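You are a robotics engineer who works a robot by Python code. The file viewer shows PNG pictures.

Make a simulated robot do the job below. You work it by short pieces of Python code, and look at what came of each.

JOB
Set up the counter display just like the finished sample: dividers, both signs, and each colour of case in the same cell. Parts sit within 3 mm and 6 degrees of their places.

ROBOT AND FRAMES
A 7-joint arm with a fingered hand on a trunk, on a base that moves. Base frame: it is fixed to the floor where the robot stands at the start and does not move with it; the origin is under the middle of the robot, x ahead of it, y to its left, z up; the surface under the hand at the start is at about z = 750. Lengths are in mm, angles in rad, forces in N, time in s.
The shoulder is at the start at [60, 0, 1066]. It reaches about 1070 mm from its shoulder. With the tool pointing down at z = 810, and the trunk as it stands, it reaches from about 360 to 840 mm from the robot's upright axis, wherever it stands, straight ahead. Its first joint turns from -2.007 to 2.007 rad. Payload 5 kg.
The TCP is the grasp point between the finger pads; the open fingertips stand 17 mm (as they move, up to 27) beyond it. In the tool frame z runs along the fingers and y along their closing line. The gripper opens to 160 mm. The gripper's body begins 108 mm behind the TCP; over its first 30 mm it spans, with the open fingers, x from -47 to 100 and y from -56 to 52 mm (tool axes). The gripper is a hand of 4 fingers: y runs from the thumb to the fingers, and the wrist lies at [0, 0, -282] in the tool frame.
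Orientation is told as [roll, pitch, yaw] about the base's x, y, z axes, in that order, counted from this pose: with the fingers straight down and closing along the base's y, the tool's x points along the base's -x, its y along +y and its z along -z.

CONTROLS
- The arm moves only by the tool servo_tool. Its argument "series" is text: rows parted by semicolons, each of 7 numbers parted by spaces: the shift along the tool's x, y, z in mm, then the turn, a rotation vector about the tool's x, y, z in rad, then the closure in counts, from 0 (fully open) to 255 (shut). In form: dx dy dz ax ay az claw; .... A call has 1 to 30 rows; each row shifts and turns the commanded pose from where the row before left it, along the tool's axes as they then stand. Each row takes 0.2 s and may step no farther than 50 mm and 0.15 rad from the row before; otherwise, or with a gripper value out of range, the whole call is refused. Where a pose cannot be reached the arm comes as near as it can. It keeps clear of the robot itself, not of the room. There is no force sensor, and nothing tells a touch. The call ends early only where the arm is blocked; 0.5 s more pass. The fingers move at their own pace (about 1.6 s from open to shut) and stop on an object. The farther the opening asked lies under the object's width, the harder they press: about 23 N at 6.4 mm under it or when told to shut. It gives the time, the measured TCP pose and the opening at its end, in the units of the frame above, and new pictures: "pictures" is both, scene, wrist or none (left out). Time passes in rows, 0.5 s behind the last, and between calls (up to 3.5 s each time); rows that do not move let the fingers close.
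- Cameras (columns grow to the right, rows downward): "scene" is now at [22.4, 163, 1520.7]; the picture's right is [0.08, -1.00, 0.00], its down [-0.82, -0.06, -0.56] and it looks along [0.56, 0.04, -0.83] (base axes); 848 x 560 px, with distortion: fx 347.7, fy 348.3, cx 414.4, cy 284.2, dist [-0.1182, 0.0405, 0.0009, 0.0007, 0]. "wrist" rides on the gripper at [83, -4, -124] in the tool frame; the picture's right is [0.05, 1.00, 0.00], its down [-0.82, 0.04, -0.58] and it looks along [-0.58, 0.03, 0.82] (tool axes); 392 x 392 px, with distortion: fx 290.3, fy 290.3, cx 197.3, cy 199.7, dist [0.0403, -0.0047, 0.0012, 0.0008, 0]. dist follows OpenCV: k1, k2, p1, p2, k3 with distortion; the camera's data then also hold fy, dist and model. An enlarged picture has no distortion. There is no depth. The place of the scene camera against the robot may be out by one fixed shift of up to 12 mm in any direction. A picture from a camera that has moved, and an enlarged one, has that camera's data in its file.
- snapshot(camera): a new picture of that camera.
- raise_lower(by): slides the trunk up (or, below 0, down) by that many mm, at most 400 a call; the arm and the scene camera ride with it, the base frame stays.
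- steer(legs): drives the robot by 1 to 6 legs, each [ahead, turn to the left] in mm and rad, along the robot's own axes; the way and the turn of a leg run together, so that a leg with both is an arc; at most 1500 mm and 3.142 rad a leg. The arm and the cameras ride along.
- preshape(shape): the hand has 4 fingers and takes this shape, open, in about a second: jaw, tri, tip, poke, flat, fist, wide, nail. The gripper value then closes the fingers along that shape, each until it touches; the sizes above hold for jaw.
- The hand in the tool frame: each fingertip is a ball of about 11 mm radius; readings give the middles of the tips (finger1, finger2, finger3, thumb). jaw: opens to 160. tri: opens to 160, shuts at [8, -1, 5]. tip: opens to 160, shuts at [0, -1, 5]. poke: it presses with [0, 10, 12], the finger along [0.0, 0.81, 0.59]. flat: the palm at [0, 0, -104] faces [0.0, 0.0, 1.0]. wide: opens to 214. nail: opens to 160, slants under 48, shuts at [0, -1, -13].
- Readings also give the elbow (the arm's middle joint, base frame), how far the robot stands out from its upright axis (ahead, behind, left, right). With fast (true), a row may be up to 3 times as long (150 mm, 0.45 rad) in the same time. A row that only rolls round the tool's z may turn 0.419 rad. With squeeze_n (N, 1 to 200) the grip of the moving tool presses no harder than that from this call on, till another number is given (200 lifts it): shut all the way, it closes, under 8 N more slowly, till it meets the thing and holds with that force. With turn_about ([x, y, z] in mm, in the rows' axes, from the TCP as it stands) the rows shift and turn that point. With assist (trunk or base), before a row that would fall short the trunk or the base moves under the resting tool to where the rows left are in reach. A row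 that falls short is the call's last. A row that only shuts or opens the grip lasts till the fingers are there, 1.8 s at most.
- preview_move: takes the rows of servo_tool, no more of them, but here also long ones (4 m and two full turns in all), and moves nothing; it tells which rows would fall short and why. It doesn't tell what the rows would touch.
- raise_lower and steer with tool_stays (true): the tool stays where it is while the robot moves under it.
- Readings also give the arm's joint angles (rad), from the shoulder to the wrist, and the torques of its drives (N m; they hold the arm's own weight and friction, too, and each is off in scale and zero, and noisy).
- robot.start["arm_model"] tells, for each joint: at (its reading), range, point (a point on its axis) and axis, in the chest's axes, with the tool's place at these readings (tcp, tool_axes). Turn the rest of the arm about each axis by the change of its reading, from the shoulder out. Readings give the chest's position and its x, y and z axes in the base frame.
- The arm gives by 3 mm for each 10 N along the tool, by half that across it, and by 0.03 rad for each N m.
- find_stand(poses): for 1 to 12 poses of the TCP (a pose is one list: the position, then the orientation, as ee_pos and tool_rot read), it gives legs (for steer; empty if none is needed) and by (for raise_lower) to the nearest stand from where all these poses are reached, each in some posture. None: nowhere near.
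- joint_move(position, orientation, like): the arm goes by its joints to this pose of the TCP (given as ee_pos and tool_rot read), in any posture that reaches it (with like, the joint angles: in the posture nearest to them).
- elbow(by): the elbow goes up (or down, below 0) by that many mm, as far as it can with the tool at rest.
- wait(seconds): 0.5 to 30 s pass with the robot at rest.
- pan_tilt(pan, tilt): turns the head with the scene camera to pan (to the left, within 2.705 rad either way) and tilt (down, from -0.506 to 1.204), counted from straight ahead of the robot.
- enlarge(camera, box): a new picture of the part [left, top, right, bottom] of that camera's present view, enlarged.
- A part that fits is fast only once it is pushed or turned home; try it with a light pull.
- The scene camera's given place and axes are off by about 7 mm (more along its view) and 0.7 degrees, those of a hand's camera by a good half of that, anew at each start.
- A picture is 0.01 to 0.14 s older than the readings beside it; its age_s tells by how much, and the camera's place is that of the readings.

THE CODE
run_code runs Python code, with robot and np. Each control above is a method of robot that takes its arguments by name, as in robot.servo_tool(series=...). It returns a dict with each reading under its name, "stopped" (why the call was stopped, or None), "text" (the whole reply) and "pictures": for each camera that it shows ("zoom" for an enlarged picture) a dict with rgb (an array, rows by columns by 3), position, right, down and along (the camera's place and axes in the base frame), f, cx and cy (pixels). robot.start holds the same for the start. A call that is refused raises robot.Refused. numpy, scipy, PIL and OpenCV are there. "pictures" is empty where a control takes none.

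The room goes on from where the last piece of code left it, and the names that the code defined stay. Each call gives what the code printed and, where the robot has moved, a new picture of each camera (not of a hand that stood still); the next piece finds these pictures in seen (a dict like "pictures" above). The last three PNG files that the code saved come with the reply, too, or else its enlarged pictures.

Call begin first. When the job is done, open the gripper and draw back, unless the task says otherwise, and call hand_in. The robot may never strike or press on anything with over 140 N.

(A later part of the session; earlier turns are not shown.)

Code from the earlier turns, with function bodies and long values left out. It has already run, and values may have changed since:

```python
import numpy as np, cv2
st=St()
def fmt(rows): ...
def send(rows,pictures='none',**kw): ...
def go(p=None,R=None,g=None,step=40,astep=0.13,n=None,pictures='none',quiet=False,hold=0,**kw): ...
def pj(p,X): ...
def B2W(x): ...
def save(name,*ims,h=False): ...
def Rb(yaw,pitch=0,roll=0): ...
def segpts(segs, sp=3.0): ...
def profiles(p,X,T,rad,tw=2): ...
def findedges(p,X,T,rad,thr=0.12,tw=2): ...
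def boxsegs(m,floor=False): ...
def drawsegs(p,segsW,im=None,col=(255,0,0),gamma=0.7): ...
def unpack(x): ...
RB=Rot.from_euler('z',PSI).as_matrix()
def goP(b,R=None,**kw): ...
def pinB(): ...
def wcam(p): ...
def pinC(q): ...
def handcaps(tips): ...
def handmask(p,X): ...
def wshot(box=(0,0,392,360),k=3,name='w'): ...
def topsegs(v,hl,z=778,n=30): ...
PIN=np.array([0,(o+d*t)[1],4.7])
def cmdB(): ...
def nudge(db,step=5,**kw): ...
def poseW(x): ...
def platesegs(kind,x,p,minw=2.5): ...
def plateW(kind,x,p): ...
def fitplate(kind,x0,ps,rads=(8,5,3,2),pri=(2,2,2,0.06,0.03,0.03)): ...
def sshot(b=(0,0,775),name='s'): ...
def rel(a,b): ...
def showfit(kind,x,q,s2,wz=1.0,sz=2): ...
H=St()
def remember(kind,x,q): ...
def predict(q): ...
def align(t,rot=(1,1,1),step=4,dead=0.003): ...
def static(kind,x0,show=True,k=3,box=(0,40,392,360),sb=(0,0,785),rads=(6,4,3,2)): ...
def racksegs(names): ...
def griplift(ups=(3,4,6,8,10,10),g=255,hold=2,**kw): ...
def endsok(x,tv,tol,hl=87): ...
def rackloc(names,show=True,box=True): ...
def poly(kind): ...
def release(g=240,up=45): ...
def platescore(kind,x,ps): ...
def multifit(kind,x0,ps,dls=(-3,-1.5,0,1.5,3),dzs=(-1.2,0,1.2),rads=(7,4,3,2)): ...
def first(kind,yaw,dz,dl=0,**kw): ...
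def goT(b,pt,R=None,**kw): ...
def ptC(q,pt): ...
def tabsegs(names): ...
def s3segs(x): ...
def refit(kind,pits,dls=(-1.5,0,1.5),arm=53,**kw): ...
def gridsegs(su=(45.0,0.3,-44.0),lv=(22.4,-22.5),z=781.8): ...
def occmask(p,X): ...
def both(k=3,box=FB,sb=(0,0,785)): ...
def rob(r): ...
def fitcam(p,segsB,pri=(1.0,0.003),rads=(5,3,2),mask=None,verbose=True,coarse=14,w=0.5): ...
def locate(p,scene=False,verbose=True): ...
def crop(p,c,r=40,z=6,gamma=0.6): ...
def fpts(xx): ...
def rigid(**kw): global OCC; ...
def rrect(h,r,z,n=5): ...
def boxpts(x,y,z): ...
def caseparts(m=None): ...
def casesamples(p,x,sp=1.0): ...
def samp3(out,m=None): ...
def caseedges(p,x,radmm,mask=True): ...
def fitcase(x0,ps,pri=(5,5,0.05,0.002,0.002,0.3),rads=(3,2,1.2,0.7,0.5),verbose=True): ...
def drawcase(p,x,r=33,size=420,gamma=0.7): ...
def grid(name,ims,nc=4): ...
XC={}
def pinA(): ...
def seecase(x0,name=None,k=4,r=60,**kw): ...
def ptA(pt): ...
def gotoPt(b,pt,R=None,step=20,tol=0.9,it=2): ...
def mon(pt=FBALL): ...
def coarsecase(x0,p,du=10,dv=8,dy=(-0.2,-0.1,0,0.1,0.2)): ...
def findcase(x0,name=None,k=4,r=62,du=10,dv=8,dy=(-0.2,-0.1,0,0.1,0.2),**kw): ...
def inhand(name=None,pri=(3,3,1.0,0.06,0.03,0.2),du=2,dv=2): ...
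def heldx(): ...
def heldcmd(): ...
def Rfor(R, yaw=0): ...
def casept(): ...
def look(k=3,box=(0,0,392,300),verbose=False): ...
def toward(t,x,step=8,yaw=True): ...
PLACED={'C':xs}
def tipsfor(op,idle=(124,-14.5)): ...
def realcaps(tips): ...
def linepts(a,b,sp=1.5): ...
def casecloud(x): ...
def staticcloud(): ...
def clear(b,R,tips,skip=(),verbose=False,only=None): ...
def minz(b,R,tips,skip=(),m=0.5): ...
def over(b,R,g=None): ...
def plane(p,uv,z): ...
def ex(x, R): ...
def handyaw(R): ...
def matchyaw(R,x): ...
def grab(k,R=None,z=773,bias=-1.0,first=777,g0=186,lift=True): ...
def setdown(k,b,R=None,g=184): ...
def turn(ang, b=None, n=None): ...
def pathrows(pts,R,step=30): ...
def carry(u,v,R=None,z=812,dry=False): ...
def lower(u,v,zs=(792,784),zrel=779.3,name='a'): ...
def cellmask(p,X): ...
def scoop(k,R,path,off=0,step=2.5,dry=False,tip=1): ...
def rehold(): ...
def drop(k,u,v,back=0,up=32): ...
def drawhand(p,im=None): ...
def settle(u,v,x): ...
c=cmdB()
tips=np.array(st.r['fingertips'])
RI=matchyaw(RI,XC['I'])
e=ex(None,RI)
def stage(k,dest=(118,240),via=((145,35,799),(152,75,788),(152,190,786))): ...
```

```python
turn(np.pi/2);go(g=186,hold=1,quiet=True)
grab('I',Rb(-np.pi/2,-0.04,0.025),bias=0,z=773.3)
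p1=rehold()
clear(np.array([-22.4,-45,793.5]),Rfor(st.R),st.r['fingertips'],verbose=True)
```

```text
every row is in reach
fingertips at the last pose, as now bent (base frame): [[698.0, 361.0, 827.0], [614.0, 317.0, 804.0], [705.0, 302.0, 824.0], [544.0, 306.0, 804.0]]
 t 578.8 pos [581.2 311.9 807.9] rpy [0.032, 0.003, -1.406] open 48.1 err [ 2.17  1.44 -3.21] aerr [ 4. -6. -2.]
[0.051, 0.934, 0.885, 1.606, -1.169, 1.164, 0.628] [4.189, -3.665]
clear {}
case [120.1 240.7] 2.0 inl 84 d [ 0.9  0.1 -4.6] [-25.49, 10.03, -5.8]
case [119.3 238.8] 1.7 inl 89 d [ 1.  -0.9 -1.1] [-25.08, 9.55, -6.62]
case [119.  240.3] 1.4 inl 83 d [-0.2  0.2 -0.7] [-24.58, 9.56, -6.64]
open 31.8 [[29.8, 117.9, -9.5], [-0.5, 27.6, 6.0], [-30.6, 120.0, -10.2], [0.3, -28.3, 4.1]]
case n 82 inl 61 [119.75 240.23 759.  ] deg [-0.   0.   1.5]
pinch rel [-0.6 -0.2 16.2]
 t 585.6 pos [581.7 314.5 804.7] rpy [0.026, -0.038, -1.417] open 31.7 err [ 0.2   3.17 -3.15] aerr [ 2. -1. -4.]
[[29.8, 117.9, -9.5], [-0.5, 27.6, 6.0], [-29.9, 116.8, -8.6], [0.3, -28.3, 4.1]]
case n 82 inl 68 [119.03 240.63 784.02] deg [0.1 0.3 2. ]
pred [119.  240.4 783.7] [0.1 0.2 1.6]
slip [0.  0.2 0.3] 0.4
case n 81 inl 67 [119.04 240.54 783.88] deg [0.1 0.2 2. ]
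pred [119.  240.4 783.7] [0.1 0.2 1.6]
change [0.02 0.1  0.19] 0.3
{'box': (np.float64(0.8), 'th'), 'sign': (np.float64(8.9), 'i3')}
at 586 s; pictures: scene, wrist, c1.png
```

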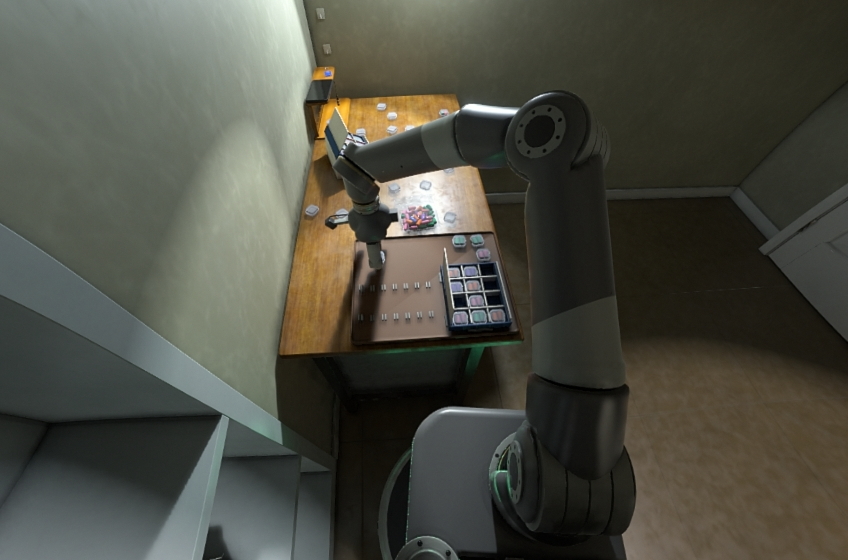

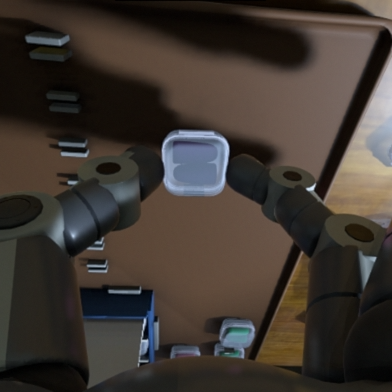

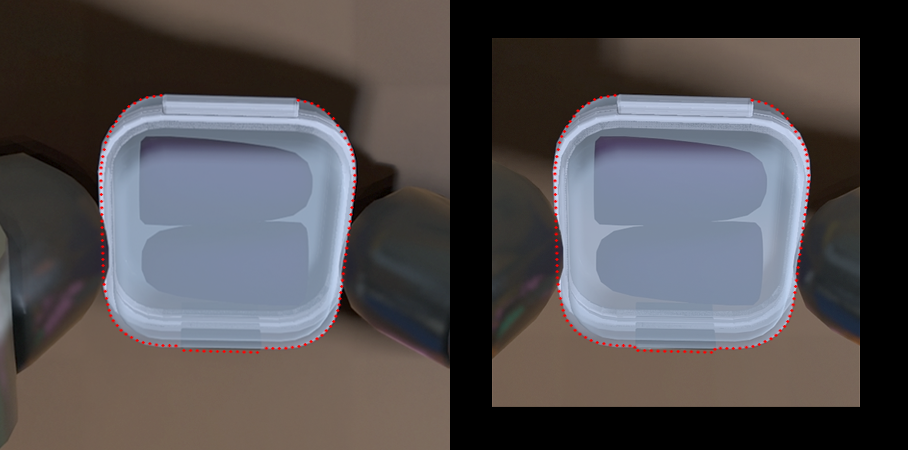

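```python
def rehold2():
    x=inhand(pri=(3,3,2.0,0.005,0.005,0.2));d=x-predict(H.cp);remember(H.kind,x,H.cp);print('change',d[:3].round(2),np.degrees(d[5]).round(1),'rel',(pinC(H.cp)[0]-x[:3]).round(1));return H.cp
rehold2();rehold2()
carry(-22.4,-45,z=803)
c=clear(np.array([-22.4,-45,793.5]),st.R,st.r['fingertips'],verbose=True,only=('sign',));assert c[1][0]>4
x=lower(-22.4,-45.2,zs=(791,784),zrel=780,name='b');x=settle(-22.4,-45.2,x)
drop('I',-22.4,-45)
```

```text
case n 80 inl 68 [119.02 240.77 784.27] deg [0.1 0.2 2.1]
pred [119.  240.5 783.9] [0.1 0.2 2. ]
change [-0.02  0.23  0.39] 0.1 rel [-0.6 -0.5 15.6]
case n 80 inl 69 [119.02 240.79 784.29] deg [0.1 0.3 2.1]
pred [119.  240.8 784.3] [0.1 0.2 2.1]
change [-0.    0.02  0.02] 0.0 rel [-0.6 -0.5 15.6]
every row is in reach
fingertips at the last pose, as now bent (base frame): [[591.0, 56.0, 807.0], [505.0, 15
[0.801, 0.571, 0.988, 2.232, -1.045, 0.845, 0.438] [4.887, -3.491]
{'sign': (np.float64(8.9), 'i3')}
held [-23.  -41.3 802.5] [-0.1  0.2 -0.1] raw [-20.7 -41.9 803. ] J [-14.86, 6.28, -6.19]
held [-23.1 -46.1 790.5] [-0.2 -0.  -0.1] raw [-20.9 -46.7 790.5] J [-15.64, 6.5, -5.33]
held [-23.1 -45.5 785.2] [-0.2  0.1 -0.1] raw [-21.8 -45.3 784.5] J [-15.45, 6.3, -5.31]
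held [-21.9 -46.3 779.5] [-0.3  0.1 -0.1] raw [-20.3 -47.2 779.7] J [-16.34, 6.62, -5.55]
case n 86 inl 70 [-21.83 -46.3  779.46] deg [-0.   0.2 -0.1]
held [-23.1 -45.4 779. ] [-0.3 -0.1 -0.2] raw [-22.3 -45.7 779. ] J [-16.32, 6.44, -5.0]
open 43.1
fitcam n 266 / 482 inl 208 med 0.53 d [-1.96 -0.91 -0.82] [-1.42  1.02 -1.53]
fitcam n 473 / 511 inl 368 med 0.58 d [-0.2   0.53  0.02] [-0.32 -0.06 -0.77]
case n 127 inl 112 [-23.18 -44.02 762.8 ] deg [ 0.  -0.  -0.4]
at 596 s; pictures: scene, wrist, b.png, s.png, a.png
```

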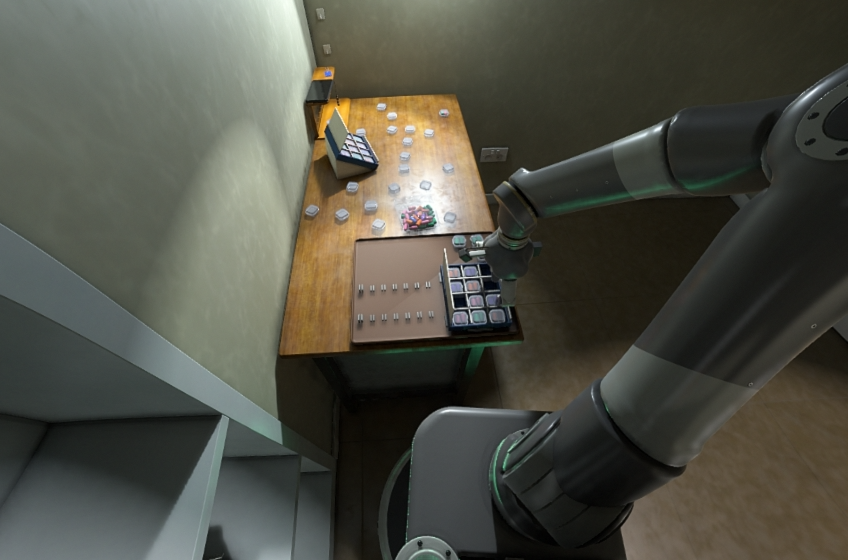

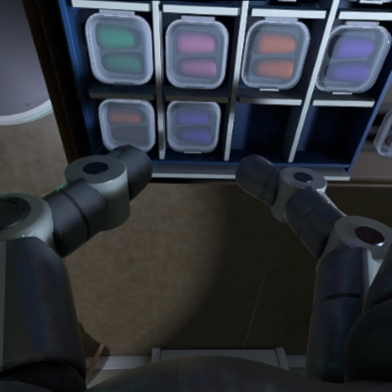

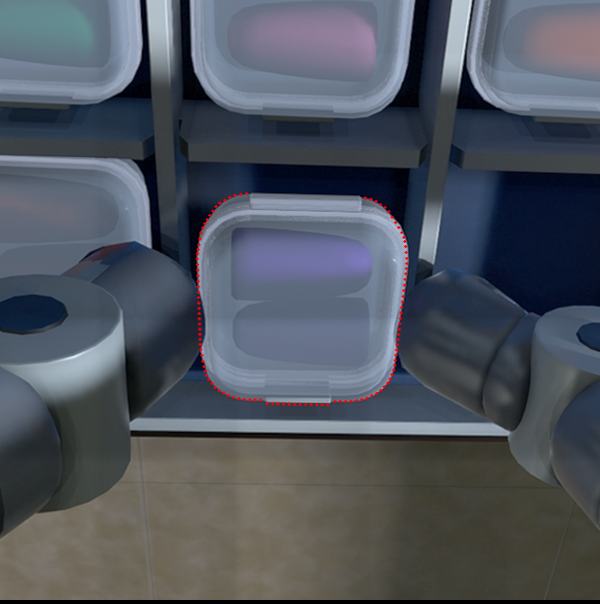

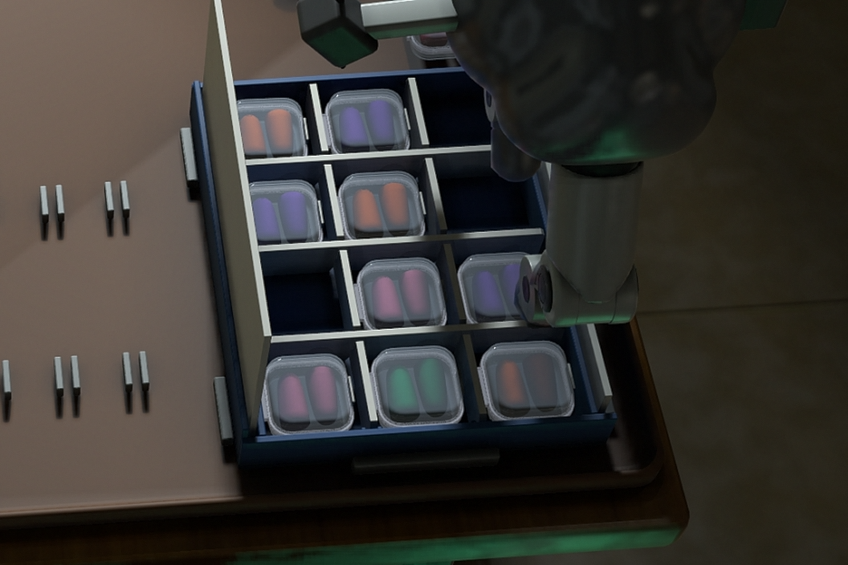

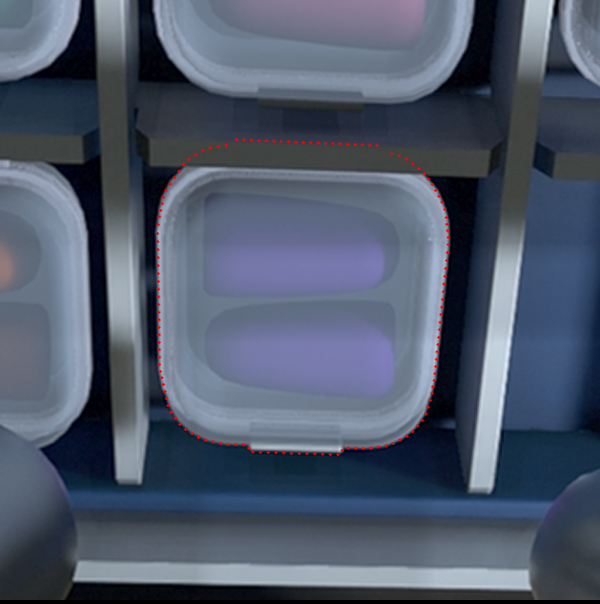

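```python
RJ=Rb(-np.pi/2-np.radians(3.5),0,0.025)
over([176,12,815],RJ,g=186)
for k in 'JLK': XC[k]=findcase(XC[k],'cJ' if k=='J' else None,du=3,dv=3)
RJ=matchyaw(RJ,XC['J'])
scoop('J',RJ,[(28.5,779.8),(23,778),(17,776.5),(9,775.5)])
grab('J',bias=0,z=773.3)
p1=rehold()
```

```text
case n 139 inl 111 [184.38  13.4  758.98] deg [ 0.  -0.  -3.7]
case n 116 inl 109 [183.32 -37.7  758.97] deg [ -0.   -0.  187.8]
case n 67 inl 52 [130.52 -46.24 758.99] deg [ 0.  -0.   1.2]
[212.8  11.5 779.8] {'rim': (np.float64(1.7), 'f')}
[207.3  11.9 778. ] {'rim': (np.float64(3.1), 'f')}
[201.3  12.3 776.5] {'rim': (np.float64(6.1), 'f')}
[193.4  12.8 775.5] {'rim': (np.float64(10.7), 'f'), 'box': (np.float64(11.5), 'thk')}
at [212.2  11.7 788.5] aerr [ 0.4  1.  -1.4]
at [211.4  10.4 780.7] aerr [ 0.  -0.2 -0.7]
cmd [205.9  10.9 779.6] act [207.2  12.7 778.9] [1.23, -24.96, 9.42, -6.18] [-0.4, 32.6, 6.0] 42.3
cmd [199.9  11.3 778.1] act [200.6  12.5 776.5] [1.12, -25.05, 9.04, -6.43] [-0.4, 32.6, 6.0] 42.8
cmd [191.9  11.8 777.1] act [192.6  13.8 776. ] [1.33, -24.41, 9.34, -6.59] [-0.4, 32.6, 6.0] 42.8
case n 97 inl 72 [165.1   14.16 758.97] deg [ 0.  -0.  -3.5]
clear {'rim': (np.float64(6.2), 'f'), 'e2': (np.float64(6.1), 'i1')}
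case [165.1  13.2] -3.7 inl 92 d [ 0.8 -3.4 -3.7] [-24.4, 8.71, -6.59]
case [165.2  12.3] -3.6 inl 97 d [-0.3  0.3  0. ] [-23.39, 8.05, -6.69]
open 32.7 [[29.5, 116.1, -8.2], [0.3, 25.8, 6.2], [-30.0, 117.2, -9.6], [-0.1, -28.8, 4.1]]
case n 88 inl 63 [164.99  12.6  758.96] deg [ 0.1  0.  -3.1]
pinch rel [-0.  -1.3 13.4]
 t 610.3 pos [659.5  93.  806.4] rpy [0.03, -0.001, -1.503] open 32.6 err [ 2.28  1.81 -0.27] aerr [-1. -5. -1.]
[[29.8, 115.1, -6.9], [0.3, 25.8, 6.2], [-30.0, 117.2, -9.6], [-0.1, -28.8, 4.1]]
case n 87 inl 67 [167.55  13.44 787.61] deg [ 0.4 -0.1 -3.1]
pred [167.5  13.8 788.4] [ 0.  -0.2 -3.1]
slip [ 0.1 -0.3 -0.7] -0.0
case n 101 inl 76 [167.58  13.5  787.85] deg [ 0.2 -0.1 -3.1]
pred [167.5  13.8 788.4] [ 0.  -0.2 -3.1]
change [ 0.1  -0.27 -0.51] -0.0
at 610 s; pictures: scene, wrist, cJ.png, c0.png, c1.png
```

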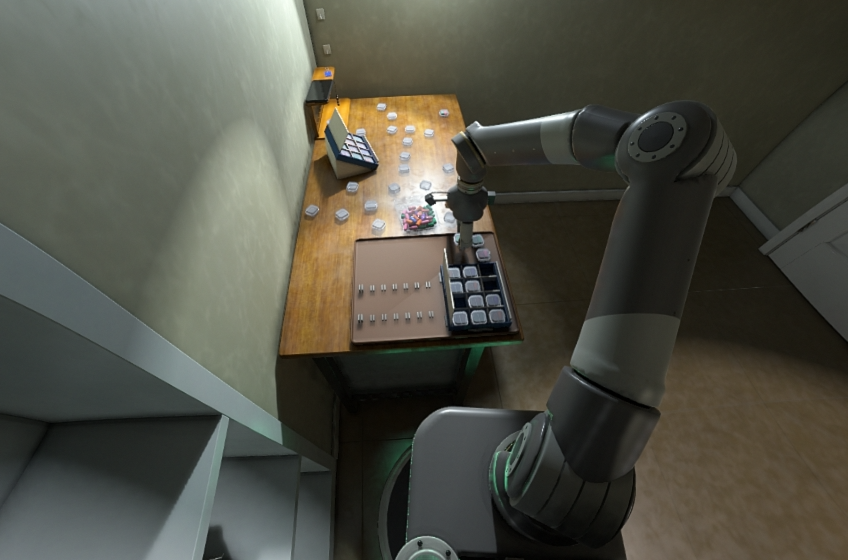

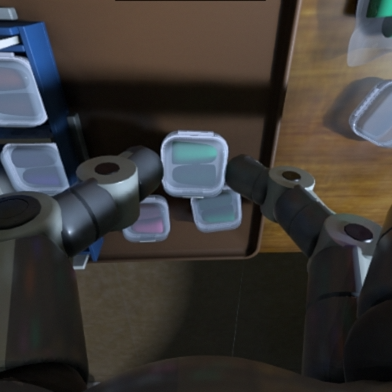

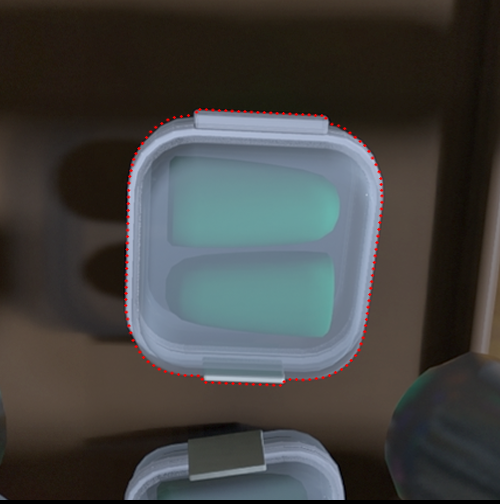

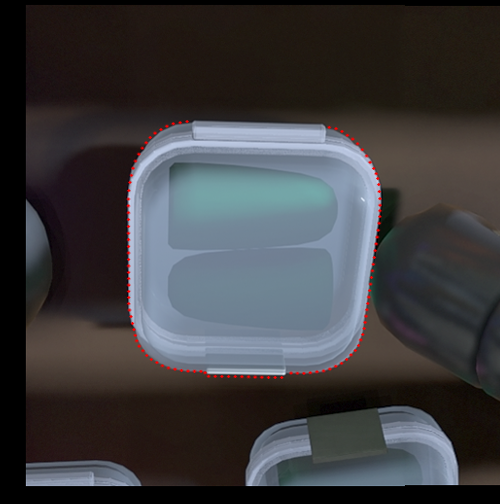

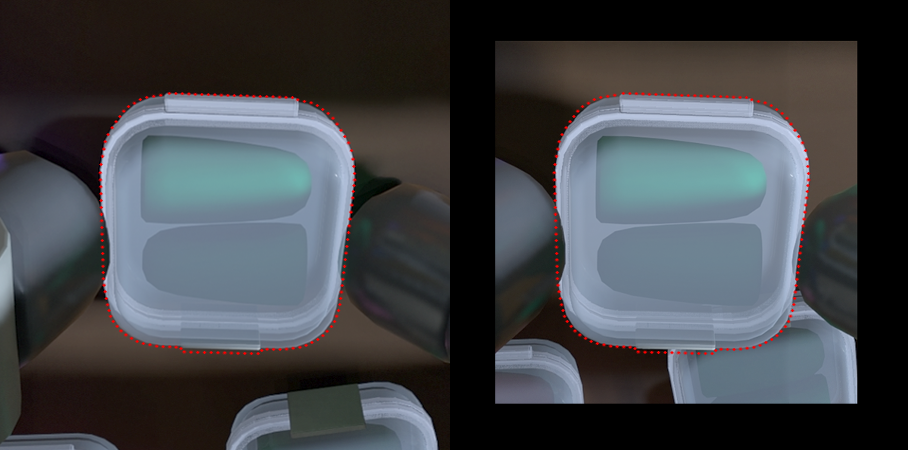

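```python
def carry(u,v,R=None,z=812,dry=False,h=888):
    R=Rfor(st.R) if R is None else R;c=heldcmd()
    pts=[[c[0],c[1],h],[u,v,h],np.array([u,v,z])-H.aerr*[0.5,0.5,1]]
    pv=robot.preview_move(series=fmt(pathrows(pts+[[u,v,778]],R,step=200)));print(pv['text'][:22])
    assert 'every row is in reach' in pv['text']
    if dry: return
    send(pathrows(pts,R));st.p=B2W(pts[-1])-R@casept();st.R=R;print(st.r['joint angles'],st.r["joints allow a turn about the tool's z of"])
rehold2()
carry(67.4,-45,z=803,h=815)
x=lower(67.4,-45.3,zs=(791,784),zrel=780,name='b');x=settle(67.4,-45.3,x)
drop('J',67.4,-45)
```

```text
case n 100 inl 80 [167.53  13.12 787.08] deg [ 0.2 -0.1 -3.2]
pred [167.6  13.5 787.9] [ 0.2 -0.1 -3.1]
change [-0.05 -0.38 -0.77] -0.1 rel [-0.1 -0.7 14.6]
every row is in reach

[0.695, 0.735, 0.937, 1.962, -1.07, 0.983, 0.309] [4.887, -3.316]
held [ 63.4 -41.8 803.9] [ 0.3 -0.  -0.2] raw [ 65.  -42.8 803.6] J [-19.38, 8.0, -6.69]
held [ 69.  -46.2 789. ] [ 0.3  0.1 -0.2] raw [ 71.2 -47.  788.4] J [-20.03, 8.46, -5.76]
held [ 66.9 -46.6 784.2] [ 0.3  0.1 -0.2] raw [ 67.8 -47.2 783.9] J [-19.75, 8.48, -5.92]
held [ 68.  -44.5 784.4] [ 0.3 -0.  -0.2] raw [ 68.5 -45.1 784.1] J [-19.31, 8.09, -5.94]
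held [ 67.2 -46.  781.5] [ 0.4  0.  -0.2] raw [ 68.8 -47.1 781.2] J [-19.95, 8.14, -5.5]
case n 78 inl 61 [ 67.22 -46.   781.44] deg [ 0.6  0.  -0.2]
open 42.7
fitcam n 202 / 495 inl 146 med 0.63 d [-0.96 -0.4  -1.94] [ 0.74  0.13 -0.63]
fitcam n 506 / 511 inl 410 med 0.54 d [-0.12  0.42  0.34] [-0.33 -0.01 -0.61]
case n 137 inl 120 [ 67.41 -47.53 762.8 ] deg [ 0.  -0.  -0.3]
at 618 s; pictures: scene, wrist, b.png, s.png, a.png
```

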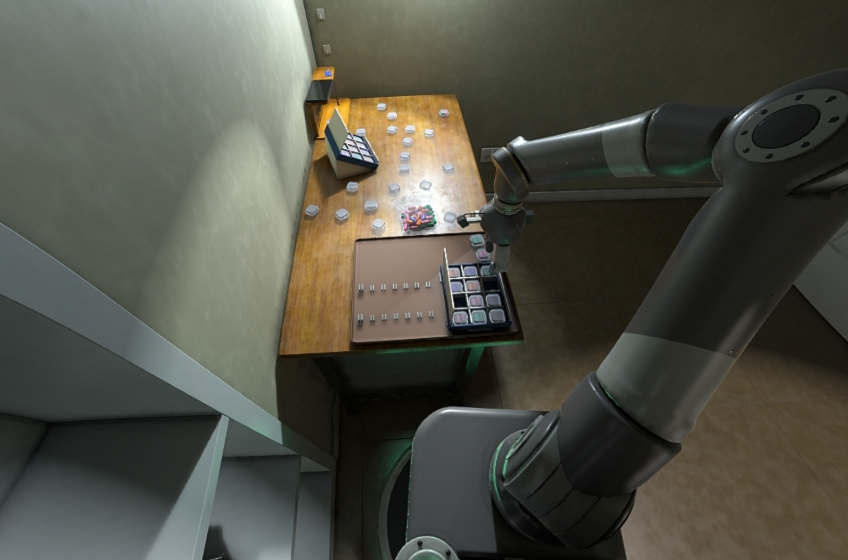

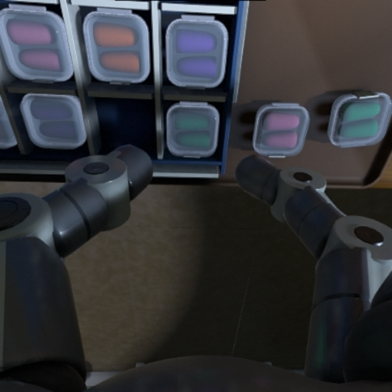

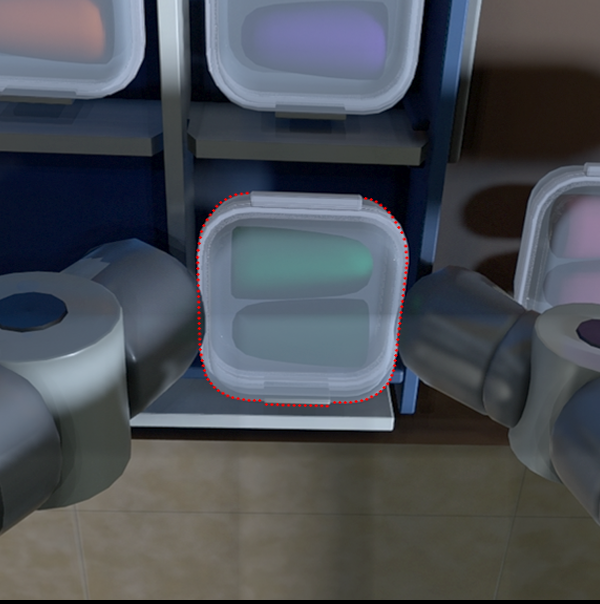

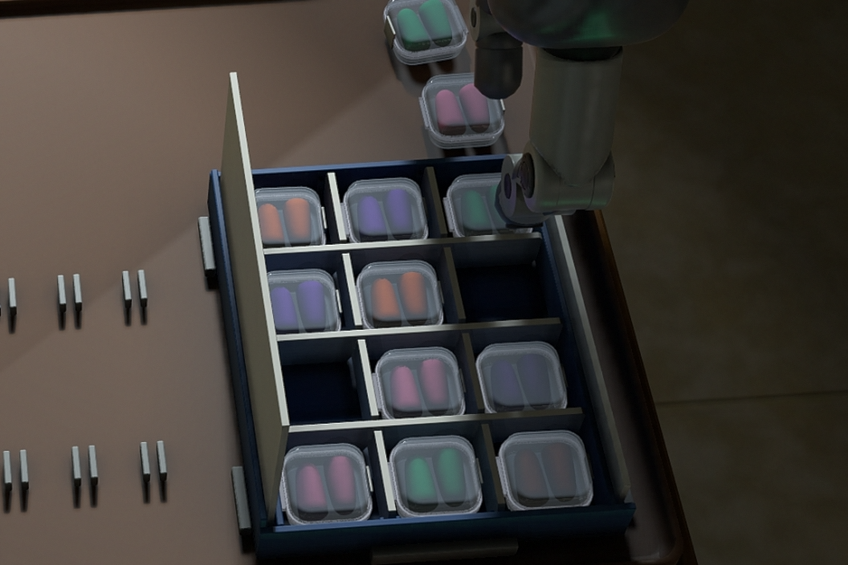

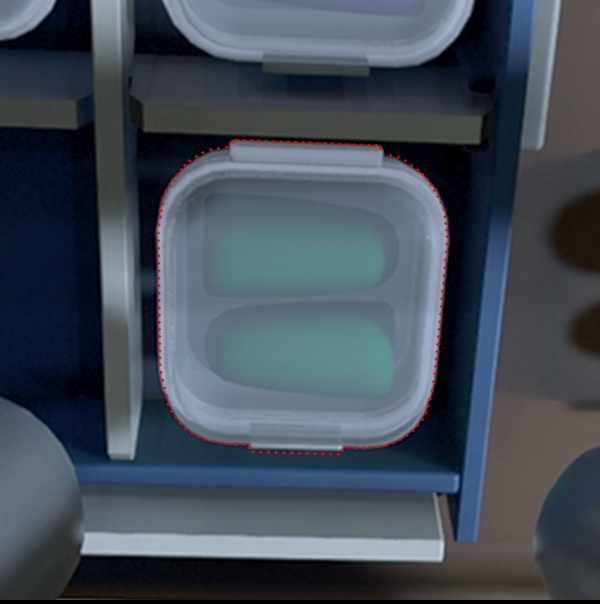

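```python
c=cmdB();goP([c[0],c[1],860],step=30,quiet=True)
goP([140,-40,865],step=30,quiet=True);turn(-np.pi/2)
RK=Rb(-np.pi,0,0.025)
goP(np.array([131,-44,820])-H.aerr,RK,g=184,step=30,quiet=True)
for k in 'KL': XC[k]=findcase(XC[k],'c'+k if k in 'K' else None,du=4,dv=4)
RK=matchyaw(RK,XC['K'])
scoop('K',RK,[(29.5,778.5),(25,776.5),(15,775.5)],dry=True)
p=wshot((100,0,392,300),3);im=(255*(p['rgb']/255.)**0.6).astype(np.uint8).copy()
for (v,z,col) in ((-84,759,(255,0,0)),(-88,768,(0,255,0)),(-94,768,(0,255,255))):
    for w in pj(p,np.array([B2W(a) for a in linepts((60,v,z),(200,v,z),5)])): cv2.circle(im,tuple(w.astype(int)),1,col,-1)
save('a',im)
```

```text
every row is in reach
fingertips at the last pose, as now bent (base frame): [[684.0, -80.0, 886.0], [643.0, 7.0, 862.0], [624.0, -88.0, 886.0], [636.0, 74.0, 863.0]]
 t 623.0 pos [639.7  40.2 868.2] rpy [0.023, 0.001, -3.03] open 42.9 err [ 0.76  2.43 -1.49] aerr [  2.  -1. -11.]
[0.415, 0.7, 0.686, 1.655, -0.855, 1.152, 1.611] [3.491, -4.712]
case n 139 inl 127 [129.34 -48.06 758.97] deg [ 0.  -0.   0.7]
case n 164 inl 158 [182.38 -39.34 758.96] deg [ -0.   -0.  187.9]
[129.7 -77.6 778.5] {'rim': (np.float64(4.0), 'f')}
[129.6 -73.1 776.5] {'rim': (np.float64(5.6), 'f')}
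[129.5 -63.1 775.5] {'rim': (np.float64(11.6), 'f')}
at 624 s; pictures: scene, wrist, cK.png, a.png
```

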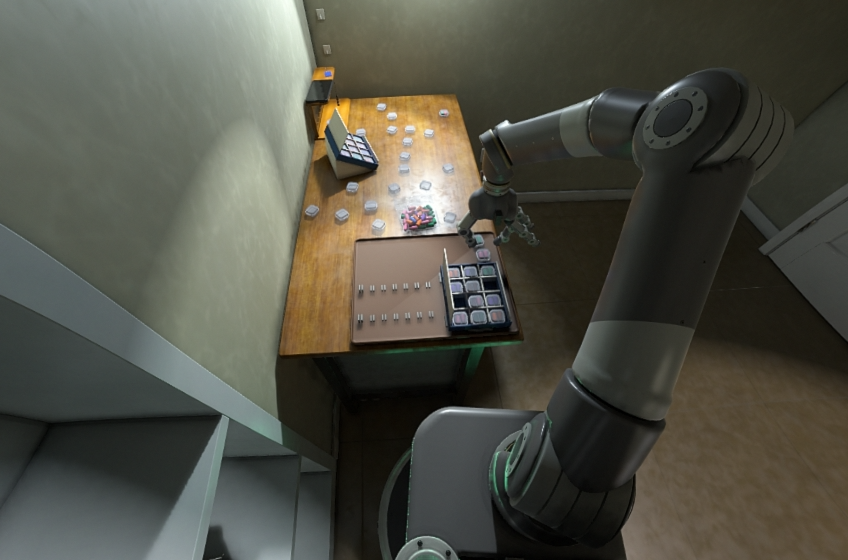

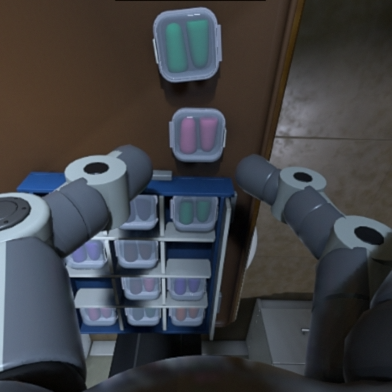

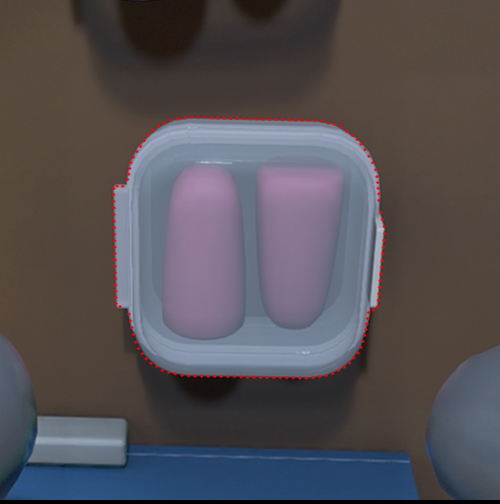

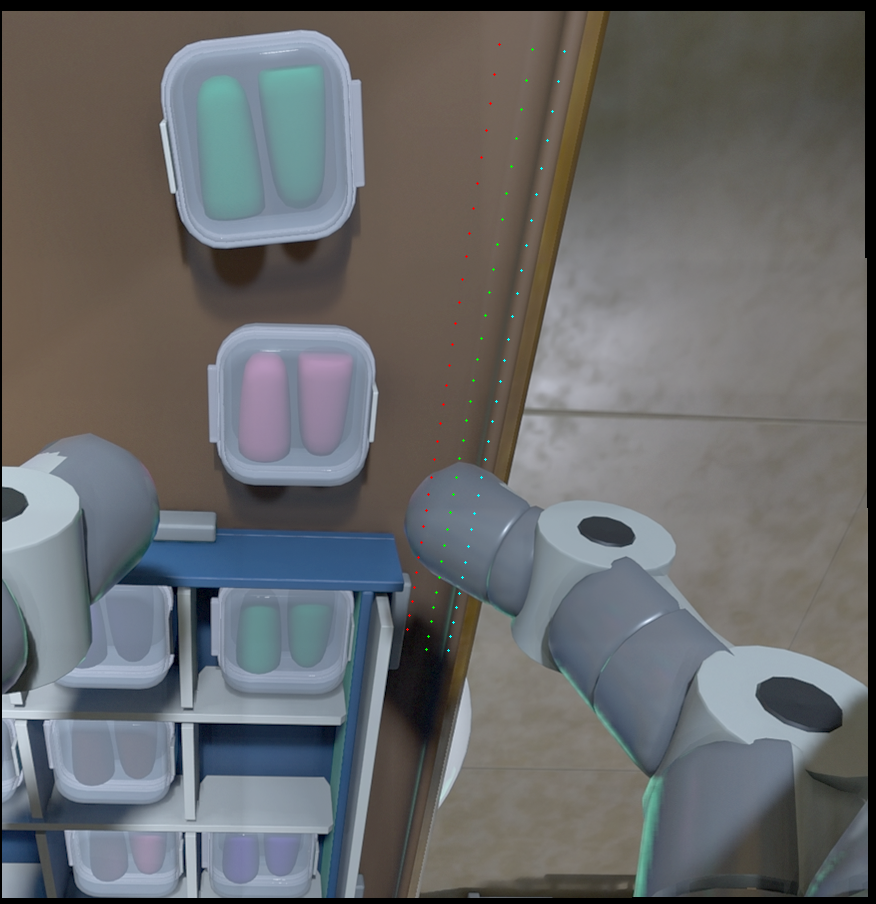

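```python
scoop('K',RK,[(30,778),(25,776.5),(19,775.5)])
grab('K',bias=0,z=773.0,g0=181)
stage('K',via=((134,-5,792),(148,30,790),(152,75,788),(152,190,786)))
```

```text
[129.7 -78.1 778. ] {'rim': (np.float64(3.3), 'f')}
[129.6 -73.1 776.5] {'rim': (np.float64(5.6), 'f')}
[129.6 -67.1 775.5] {'rim': (np.float64(8.9), 'f')}
at [130.4 -77.2 788.3] aerr [0.9 2.4 0.6]
at [130.4 -78.4 777.2] aerr [ 0.8  1.7 -2.2]
cmd [129.6 -75.1 777.9] act [130.3 -73.1 775.6] [1.17, -23.39, 5.99, -7.21] [0.0, 31.6, 6.5] 42.9
cmd [129.5 -69.1 776.9] act [129.7 -67.4 773.9] [0.78, -23.48, 6.17, -6.53] [0.0, 31.6, 6.5] 43.0
case n 116 inl 109 [130.19 -42.1  758.95] deg [ 0.  -0.   0.1]
clear {'rim': (np.float64(1.8), 'f')}
case [128.3 -41.5] 0.1 inl 121 d [-0.3  0.1 -4.7] [-23.89, 6.5, -6.77]
case [129.6 -40.3] 0.1 inl 122 d [ 0.6 -0.2 -0.5] [-23.3, 5.69, -6.66]
open 33.4 [[30.2, 119.1, -10.0], [-0.2, 25.8, 6.5], [-30.4, 118.3, -9.0], [0.3, -29.8, 4.0]]
case n 102 inl 95 [129.5  -40.16 758.94] deg [ 0.  -0.  -0.5]
pinch rel [-0.5 -0.  14.6]
 t 633.7 pos [628.8  35.4 805.4] rpy [0.022, 0.007, -3.017] open 33.0 err [ 0.25  2.71 -1.73] aerr [ 4. -7. -7.]
[[29.9, 117.7, -9.1], [-0.2, 25.8, 6.5], [-30.2, 118.5, -8.7], [0.0, -29.2, 3.8]]
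case n 95 inl 76 [129.67 -41.31 785.78] deg [-0.2 -0.2 -2.7]
pred [129.3 -42.2 786.5] [ 0.  -0.  -0.6]
slip [ 0.4  0.9 -0.8] -2.2
33.0 [[29.9, 117.7, -9.1], [0.3, 25.2, 6.2], [-30.2, 118.5, -8.7], [0.0, -29.2, 3.8]]
down [118.1 240.  760.9] [-25.45, 6.38, -6.86]
case n 138 inl 116 [120.46 240.03 758.98] deg [-0.  -0.  -0.2]
at 645 s; pictures: scene, wrist, c0.png, c1.png
```

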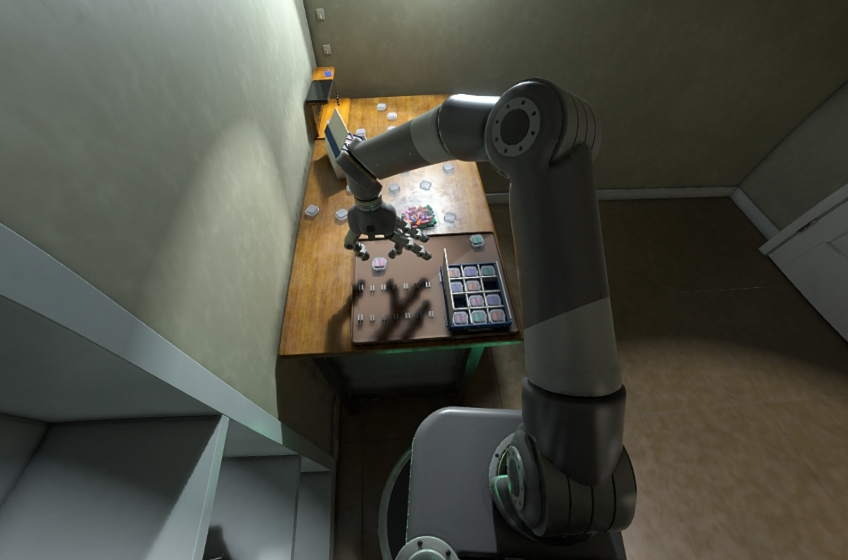

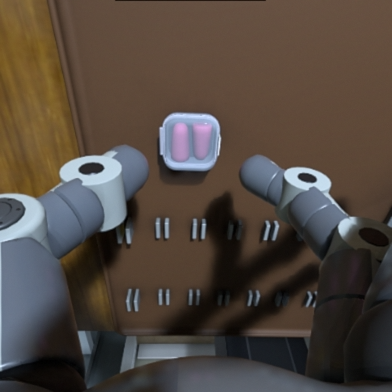

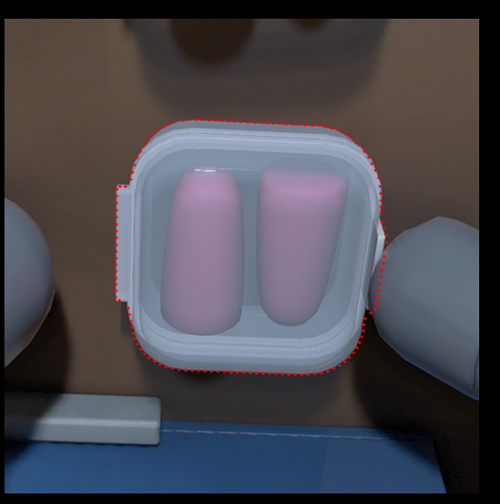

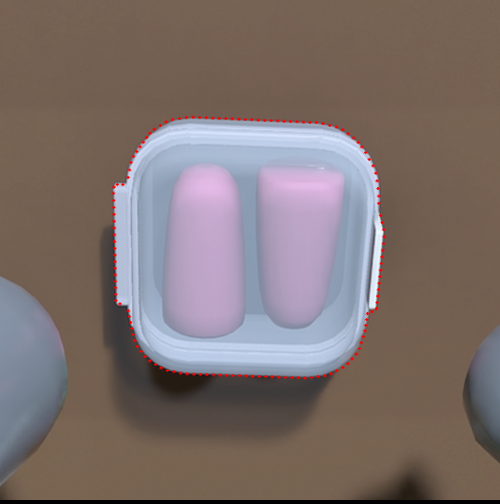

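```python
turn(np.pi/2);go(g=186,hold=1,quiet=True)
grab('K',Rb(-np.pi/2,0,0.025),bias=0,z=773.0)
rehold2()
carry(22.5,-45,z=803)
x=lower(22.5,-44.9,zs=(791,784),zrel=779.8,name='b')
```

```text
every row is in reach
fingertips at the last pose, as now bent (base frame): [[699.0, 357.0, 825.0], [616.0, 316.0, 804.0], [708.0, 297.0, 827.0], [545.0, 307.0, 804.0]]
 t 647.8 pos [582.3 312.  808.9] rpy [0.03, 0.005, -1.445] open 48.7 err [ 1.45  3.2  -1.97] aerr [ 6. -4. -5.]
[0.042, 0.929, 0.869, 1.599, -1.152, 1.159, 0.656] [4.189, -3.665]
clear {}
case [120.1 239.9] -0.1 inl 102 d [ 1.9  0.5 -2.9] [-24.57, 9.47, -6.55]
case [120.  239.8] -0.2 inl 88 d [-0.2  0.1  0.4] [-24.29, 9.44, -6.81]
open 32.8 [[30.1, 118.1, -8.9], [-0.3, 25.9, 6.8], [-30.4, 118.0, -9.9], [0.2, -29.7, 4.1]]
case n 70 inl 61 [119.47 239.62 758.95] deg [ 0.  -0.  -0.5]
pinch rel [ 0.6  0.  14.4]
 t 654.0 pos [585.2 313.  805.1] rpy [0.03, 0.004, -1.446] open 32.2 err [ 1.48  3.29 -2.57] aerr [ 5. -4. -0.]
[[30.1, 118.1, -8.9], [-0.3, 25.9, 6.8], [-30.0, 118.6, -9.4], [0.2, -29.7, 4.1]]
case n 91 inl 79 [120.39 239.98 786.43] deg [ 0.1 -0.2 -0.6]
pred [120.3 240.1 786.8] [ 0.1 -0.1 -0.4]
slip [ 0.1 -0.1 -0.4] -0.2
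case n 92 inl 78 [120.41 239.83 786.15] deg [-0.  -0.1 -0.7]
pred [120.3 240.1 786.8] [ 0.1 -0.1 -0.4]
change [ 0.11 -0.29 -0.67] -0.3 rel [ 0.5  0.3 15.1]
every row is in reach

[0.763, 0.654, 0.96, 2.101, -1.033, 0.899, 0.335] [5.061, -3.491]
held [ 18.1 -43.5 801.7] [-0.2  0.3 -0.1] raw [ 18.8 -44.6 801.7] J [-16.88, 7.7, -6.04]
held [ 23.8 -43.9 793. ] [-0.1  0.3 -0.2] raw [ 25.7 -45.3 792.7] J [-17.64, 7.73, -5.36]
held [ 22.4 -46.  784.3] [-0.3  0.3 -0.1] raw [ 23.8 -47.3 783.3] J [-17.9, 7.08, -6.03]
held [ 22.8 -43.9 779.4] [-0.2  0.4 -0.2] raw [ 25.3 -44.1 778.4] J [-17.76, 7.33, -5.56]
case n 79 inl 57 [ 23.03 -43.93 779.34] deg [-0.   0.4 -0.2]
at 661 s; pictures: scene, wrist, c1.png, b.png
```

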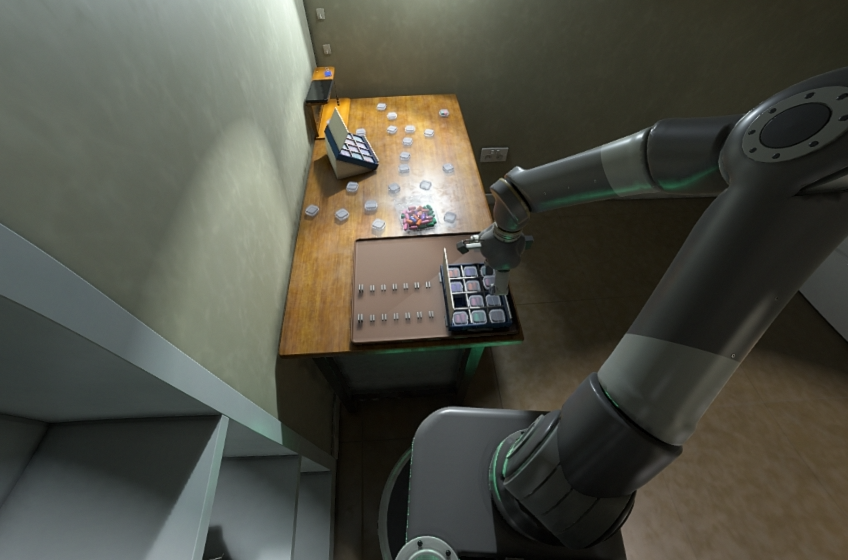

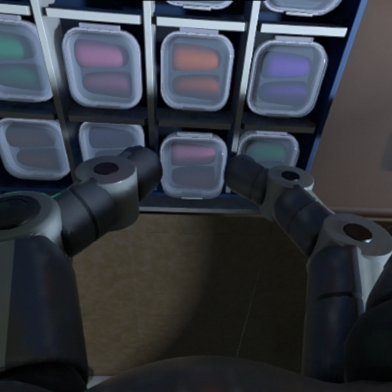

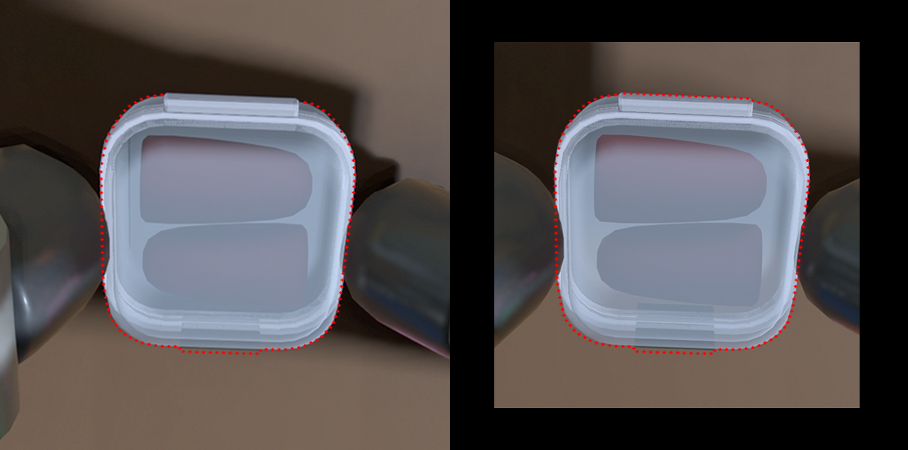

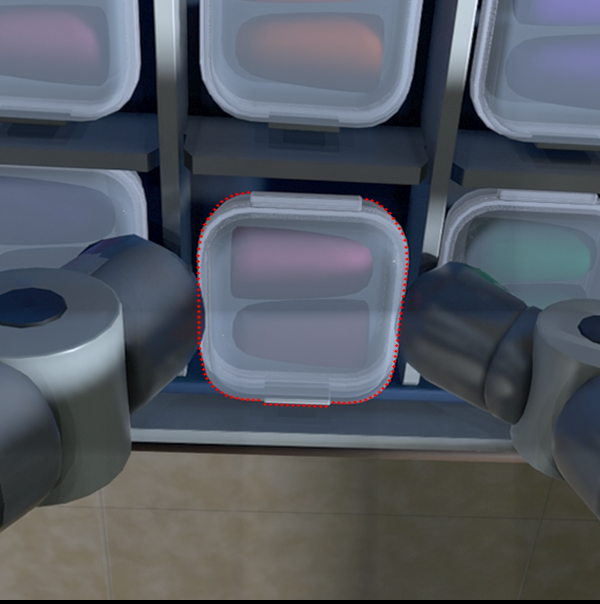

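```python
nudge([-0.2,-1.0,0]);x=look();x=settle(22.5,-45.0,x)
drop('K',22.5,-45)
H.abs=True
for k in 'JIGH':
    PLACED[k+'2']=fitcase(PLACED[k],[H.q2],rads=(1.5,1,.7,.5))
H.abs=False
```

```text
held [ 22.1 -44.8 779.5] [-0.2  0.4 -0.2] raw [ 24.4 -45.8 777.9] J [-17.35, 7.88, -5.97]
open 45.8
fitcam n 258 / 479 inl 169 med 0.64 d [-1.3  -1.05 -1.02] [-0.78 -0.6  -1.39]
fitcam n 486 / 511 inl 394 med 0.55 d [-0.39  0.5  -0.54] [-0.31  0.05 -2.03]
case n 109 inl 104 [ 23.04 -44.47 762.81] deg [ 0.  -0.   0.2]
case n 102 inl 88 [ 67.37 -47.71 762.8 ] deg [ 0.  -0.  -0.2]
case n 80 inl 61 [-23.99 -43.57 762.8 ] deg [ 0.  -0.  -0.4]
case n 162 inl 127 [ 68.06  -0.65 762.78] deg [ 0.  -0.   0.2]
case n 156 inl 134 [ 22.78   0.62 762.8 ] deg [ 0.  -0.  -0.7]
at 665 s; pictures: scene, wrist, s.png, a.png
```

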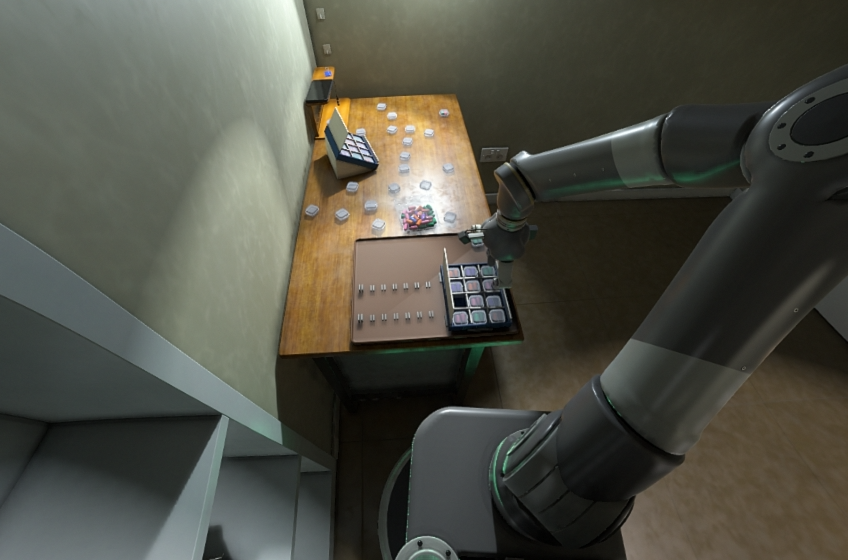

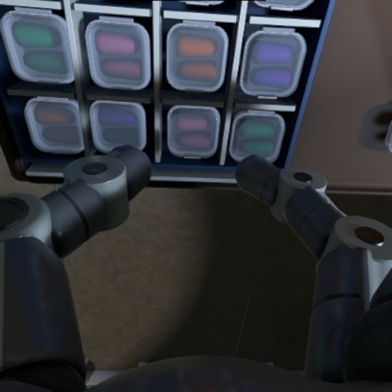

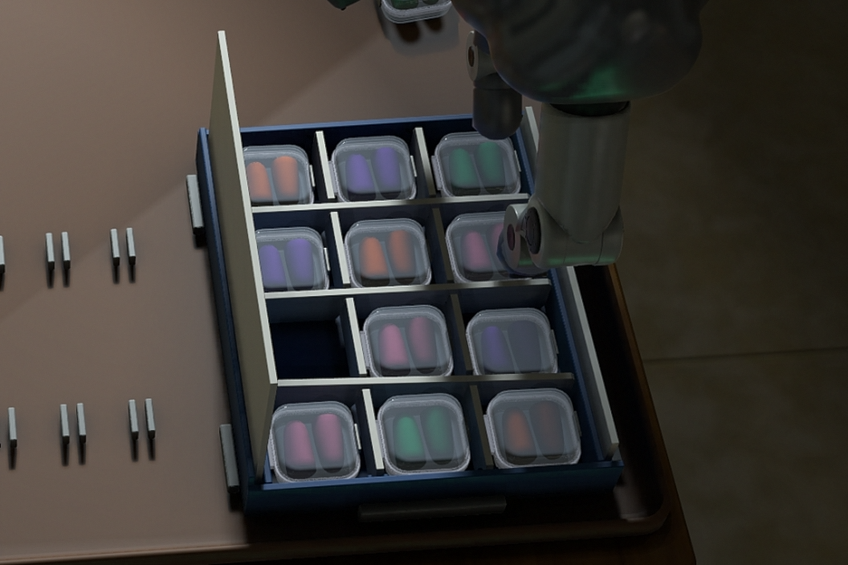

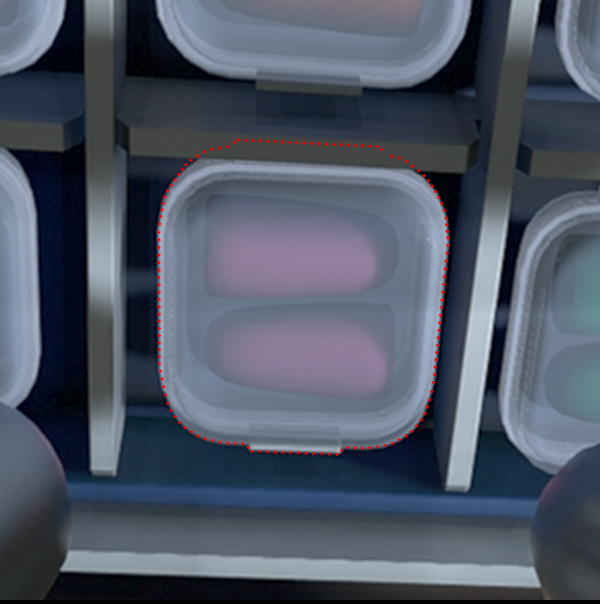

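```python
RL=Rb(-np.pi/2+np.radians(7.8),0,0.025)
c=cmdB();goP([c[0],c[1],840],step=30,quiet=True);goP([176,-39,840],RL,step=35,g=186,quiet=True);goP(np.array([176,-39,815])-H.aerr,step=25,quiet=True)
XC['L']=findcase(XC['L'],'cL',du=3,dv=3);RL=matchyaw(RL,XC['L'])
scoop('L',RL,[(28.5,779.8),(23,778),(17,776.5),(10,775.5)])
grab('L',bias=0,z=773.3)
```

```text
case n 127 inl 107 [184.01 -38.9  758.96] deg [ -0.   -0.  187.5]
[212.3 -35.2 779.8] {'rim': (np.float64(1.9), 'f')}
[206.8 -35.9 778. ] {'rim': (np.float64(3.5), 'f')}
[200.9 -36.7 776.5] {'rim': (np.float64(6.4), 'f')}
[193.9 -37.6 775.5] {'rim': (np.float64(10.4), 'f')}
at [213.3 -35.7 789.4] aerr [-2.3  3.  -1.3]
at [213.2 -34.2 779.5] aerr [ 0.1  2.8 -2.1]
cmd [207.6 -37.8 779.8] act [208.3 -34.6 778.1] [1.32, -24.97, 10.02, -6.58] [-0.2, 30.9, 6.3] 43.5
cmd [201.7 -38.6 778.3] act [201.5 -37.  773.6] [1.14, -24.88, 9.24, -6.37] [0.1, 33.5, 6.2] 43.7
cmd [194.7 -39.5 777.3] act [193.7 -37.3 774.2] [1.27, -25.43, 9.28, -6.18] [0.1, 33.5, 6.2] 43.7
case n 121 inl 92 [167.08 -39.97 758.95] deg [ -0.   -0.  186.6]
clear {'rim': (np.float64(4.9), 'f'), 'e2': (np.float64(7.3), 'i1')}
case [166.7 -41.2] 186.6 inl 105 d [ 2.6  0.2 -3. ] [-24.19, 9.37, -6.1]
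case [166.8 -39. ] 186.9 inl 105 d [-0.4  0.4 -0.1] [-25.27, 9.59, -6.78]
open 33.5 [[30.5, 118.6, -9.5], [-0.8, 26.7, 5.8], [-29.6, 118.4, -9.2], [0.4, -29.0, 4.6]]
case n 103 inl 82 [167.47 -39.27 758.93] deg [  0.   -0.  186.8]
pinch rel [-0.1 -0.3 14.3]
 t 677.7 pos [667.5  42.1 804.9] rpy [0.027, 0.005, -1.325] open 33.0 err [ 0.04  3.88 -3.94] aerr [ 5. -1.  1.]
[[30.2, 119.7, -11.3], [-0.8, 26.7, 5.8], [-29.8, 117.7, -8.9], [0.4, -29.0, 4.6]]
case n 103 inl 83 [167.67 -39.95 787.9 ] deg [   0.1   -0.  -173.4]
pred [167.7 -39.8 788.3] [  -0.    -0.  -173.2]
slip [ 0.  -0.2 -0.4] -0.2
at 678 s; pictures: scene, wrist, cL.png, c0.png, c1.png
```

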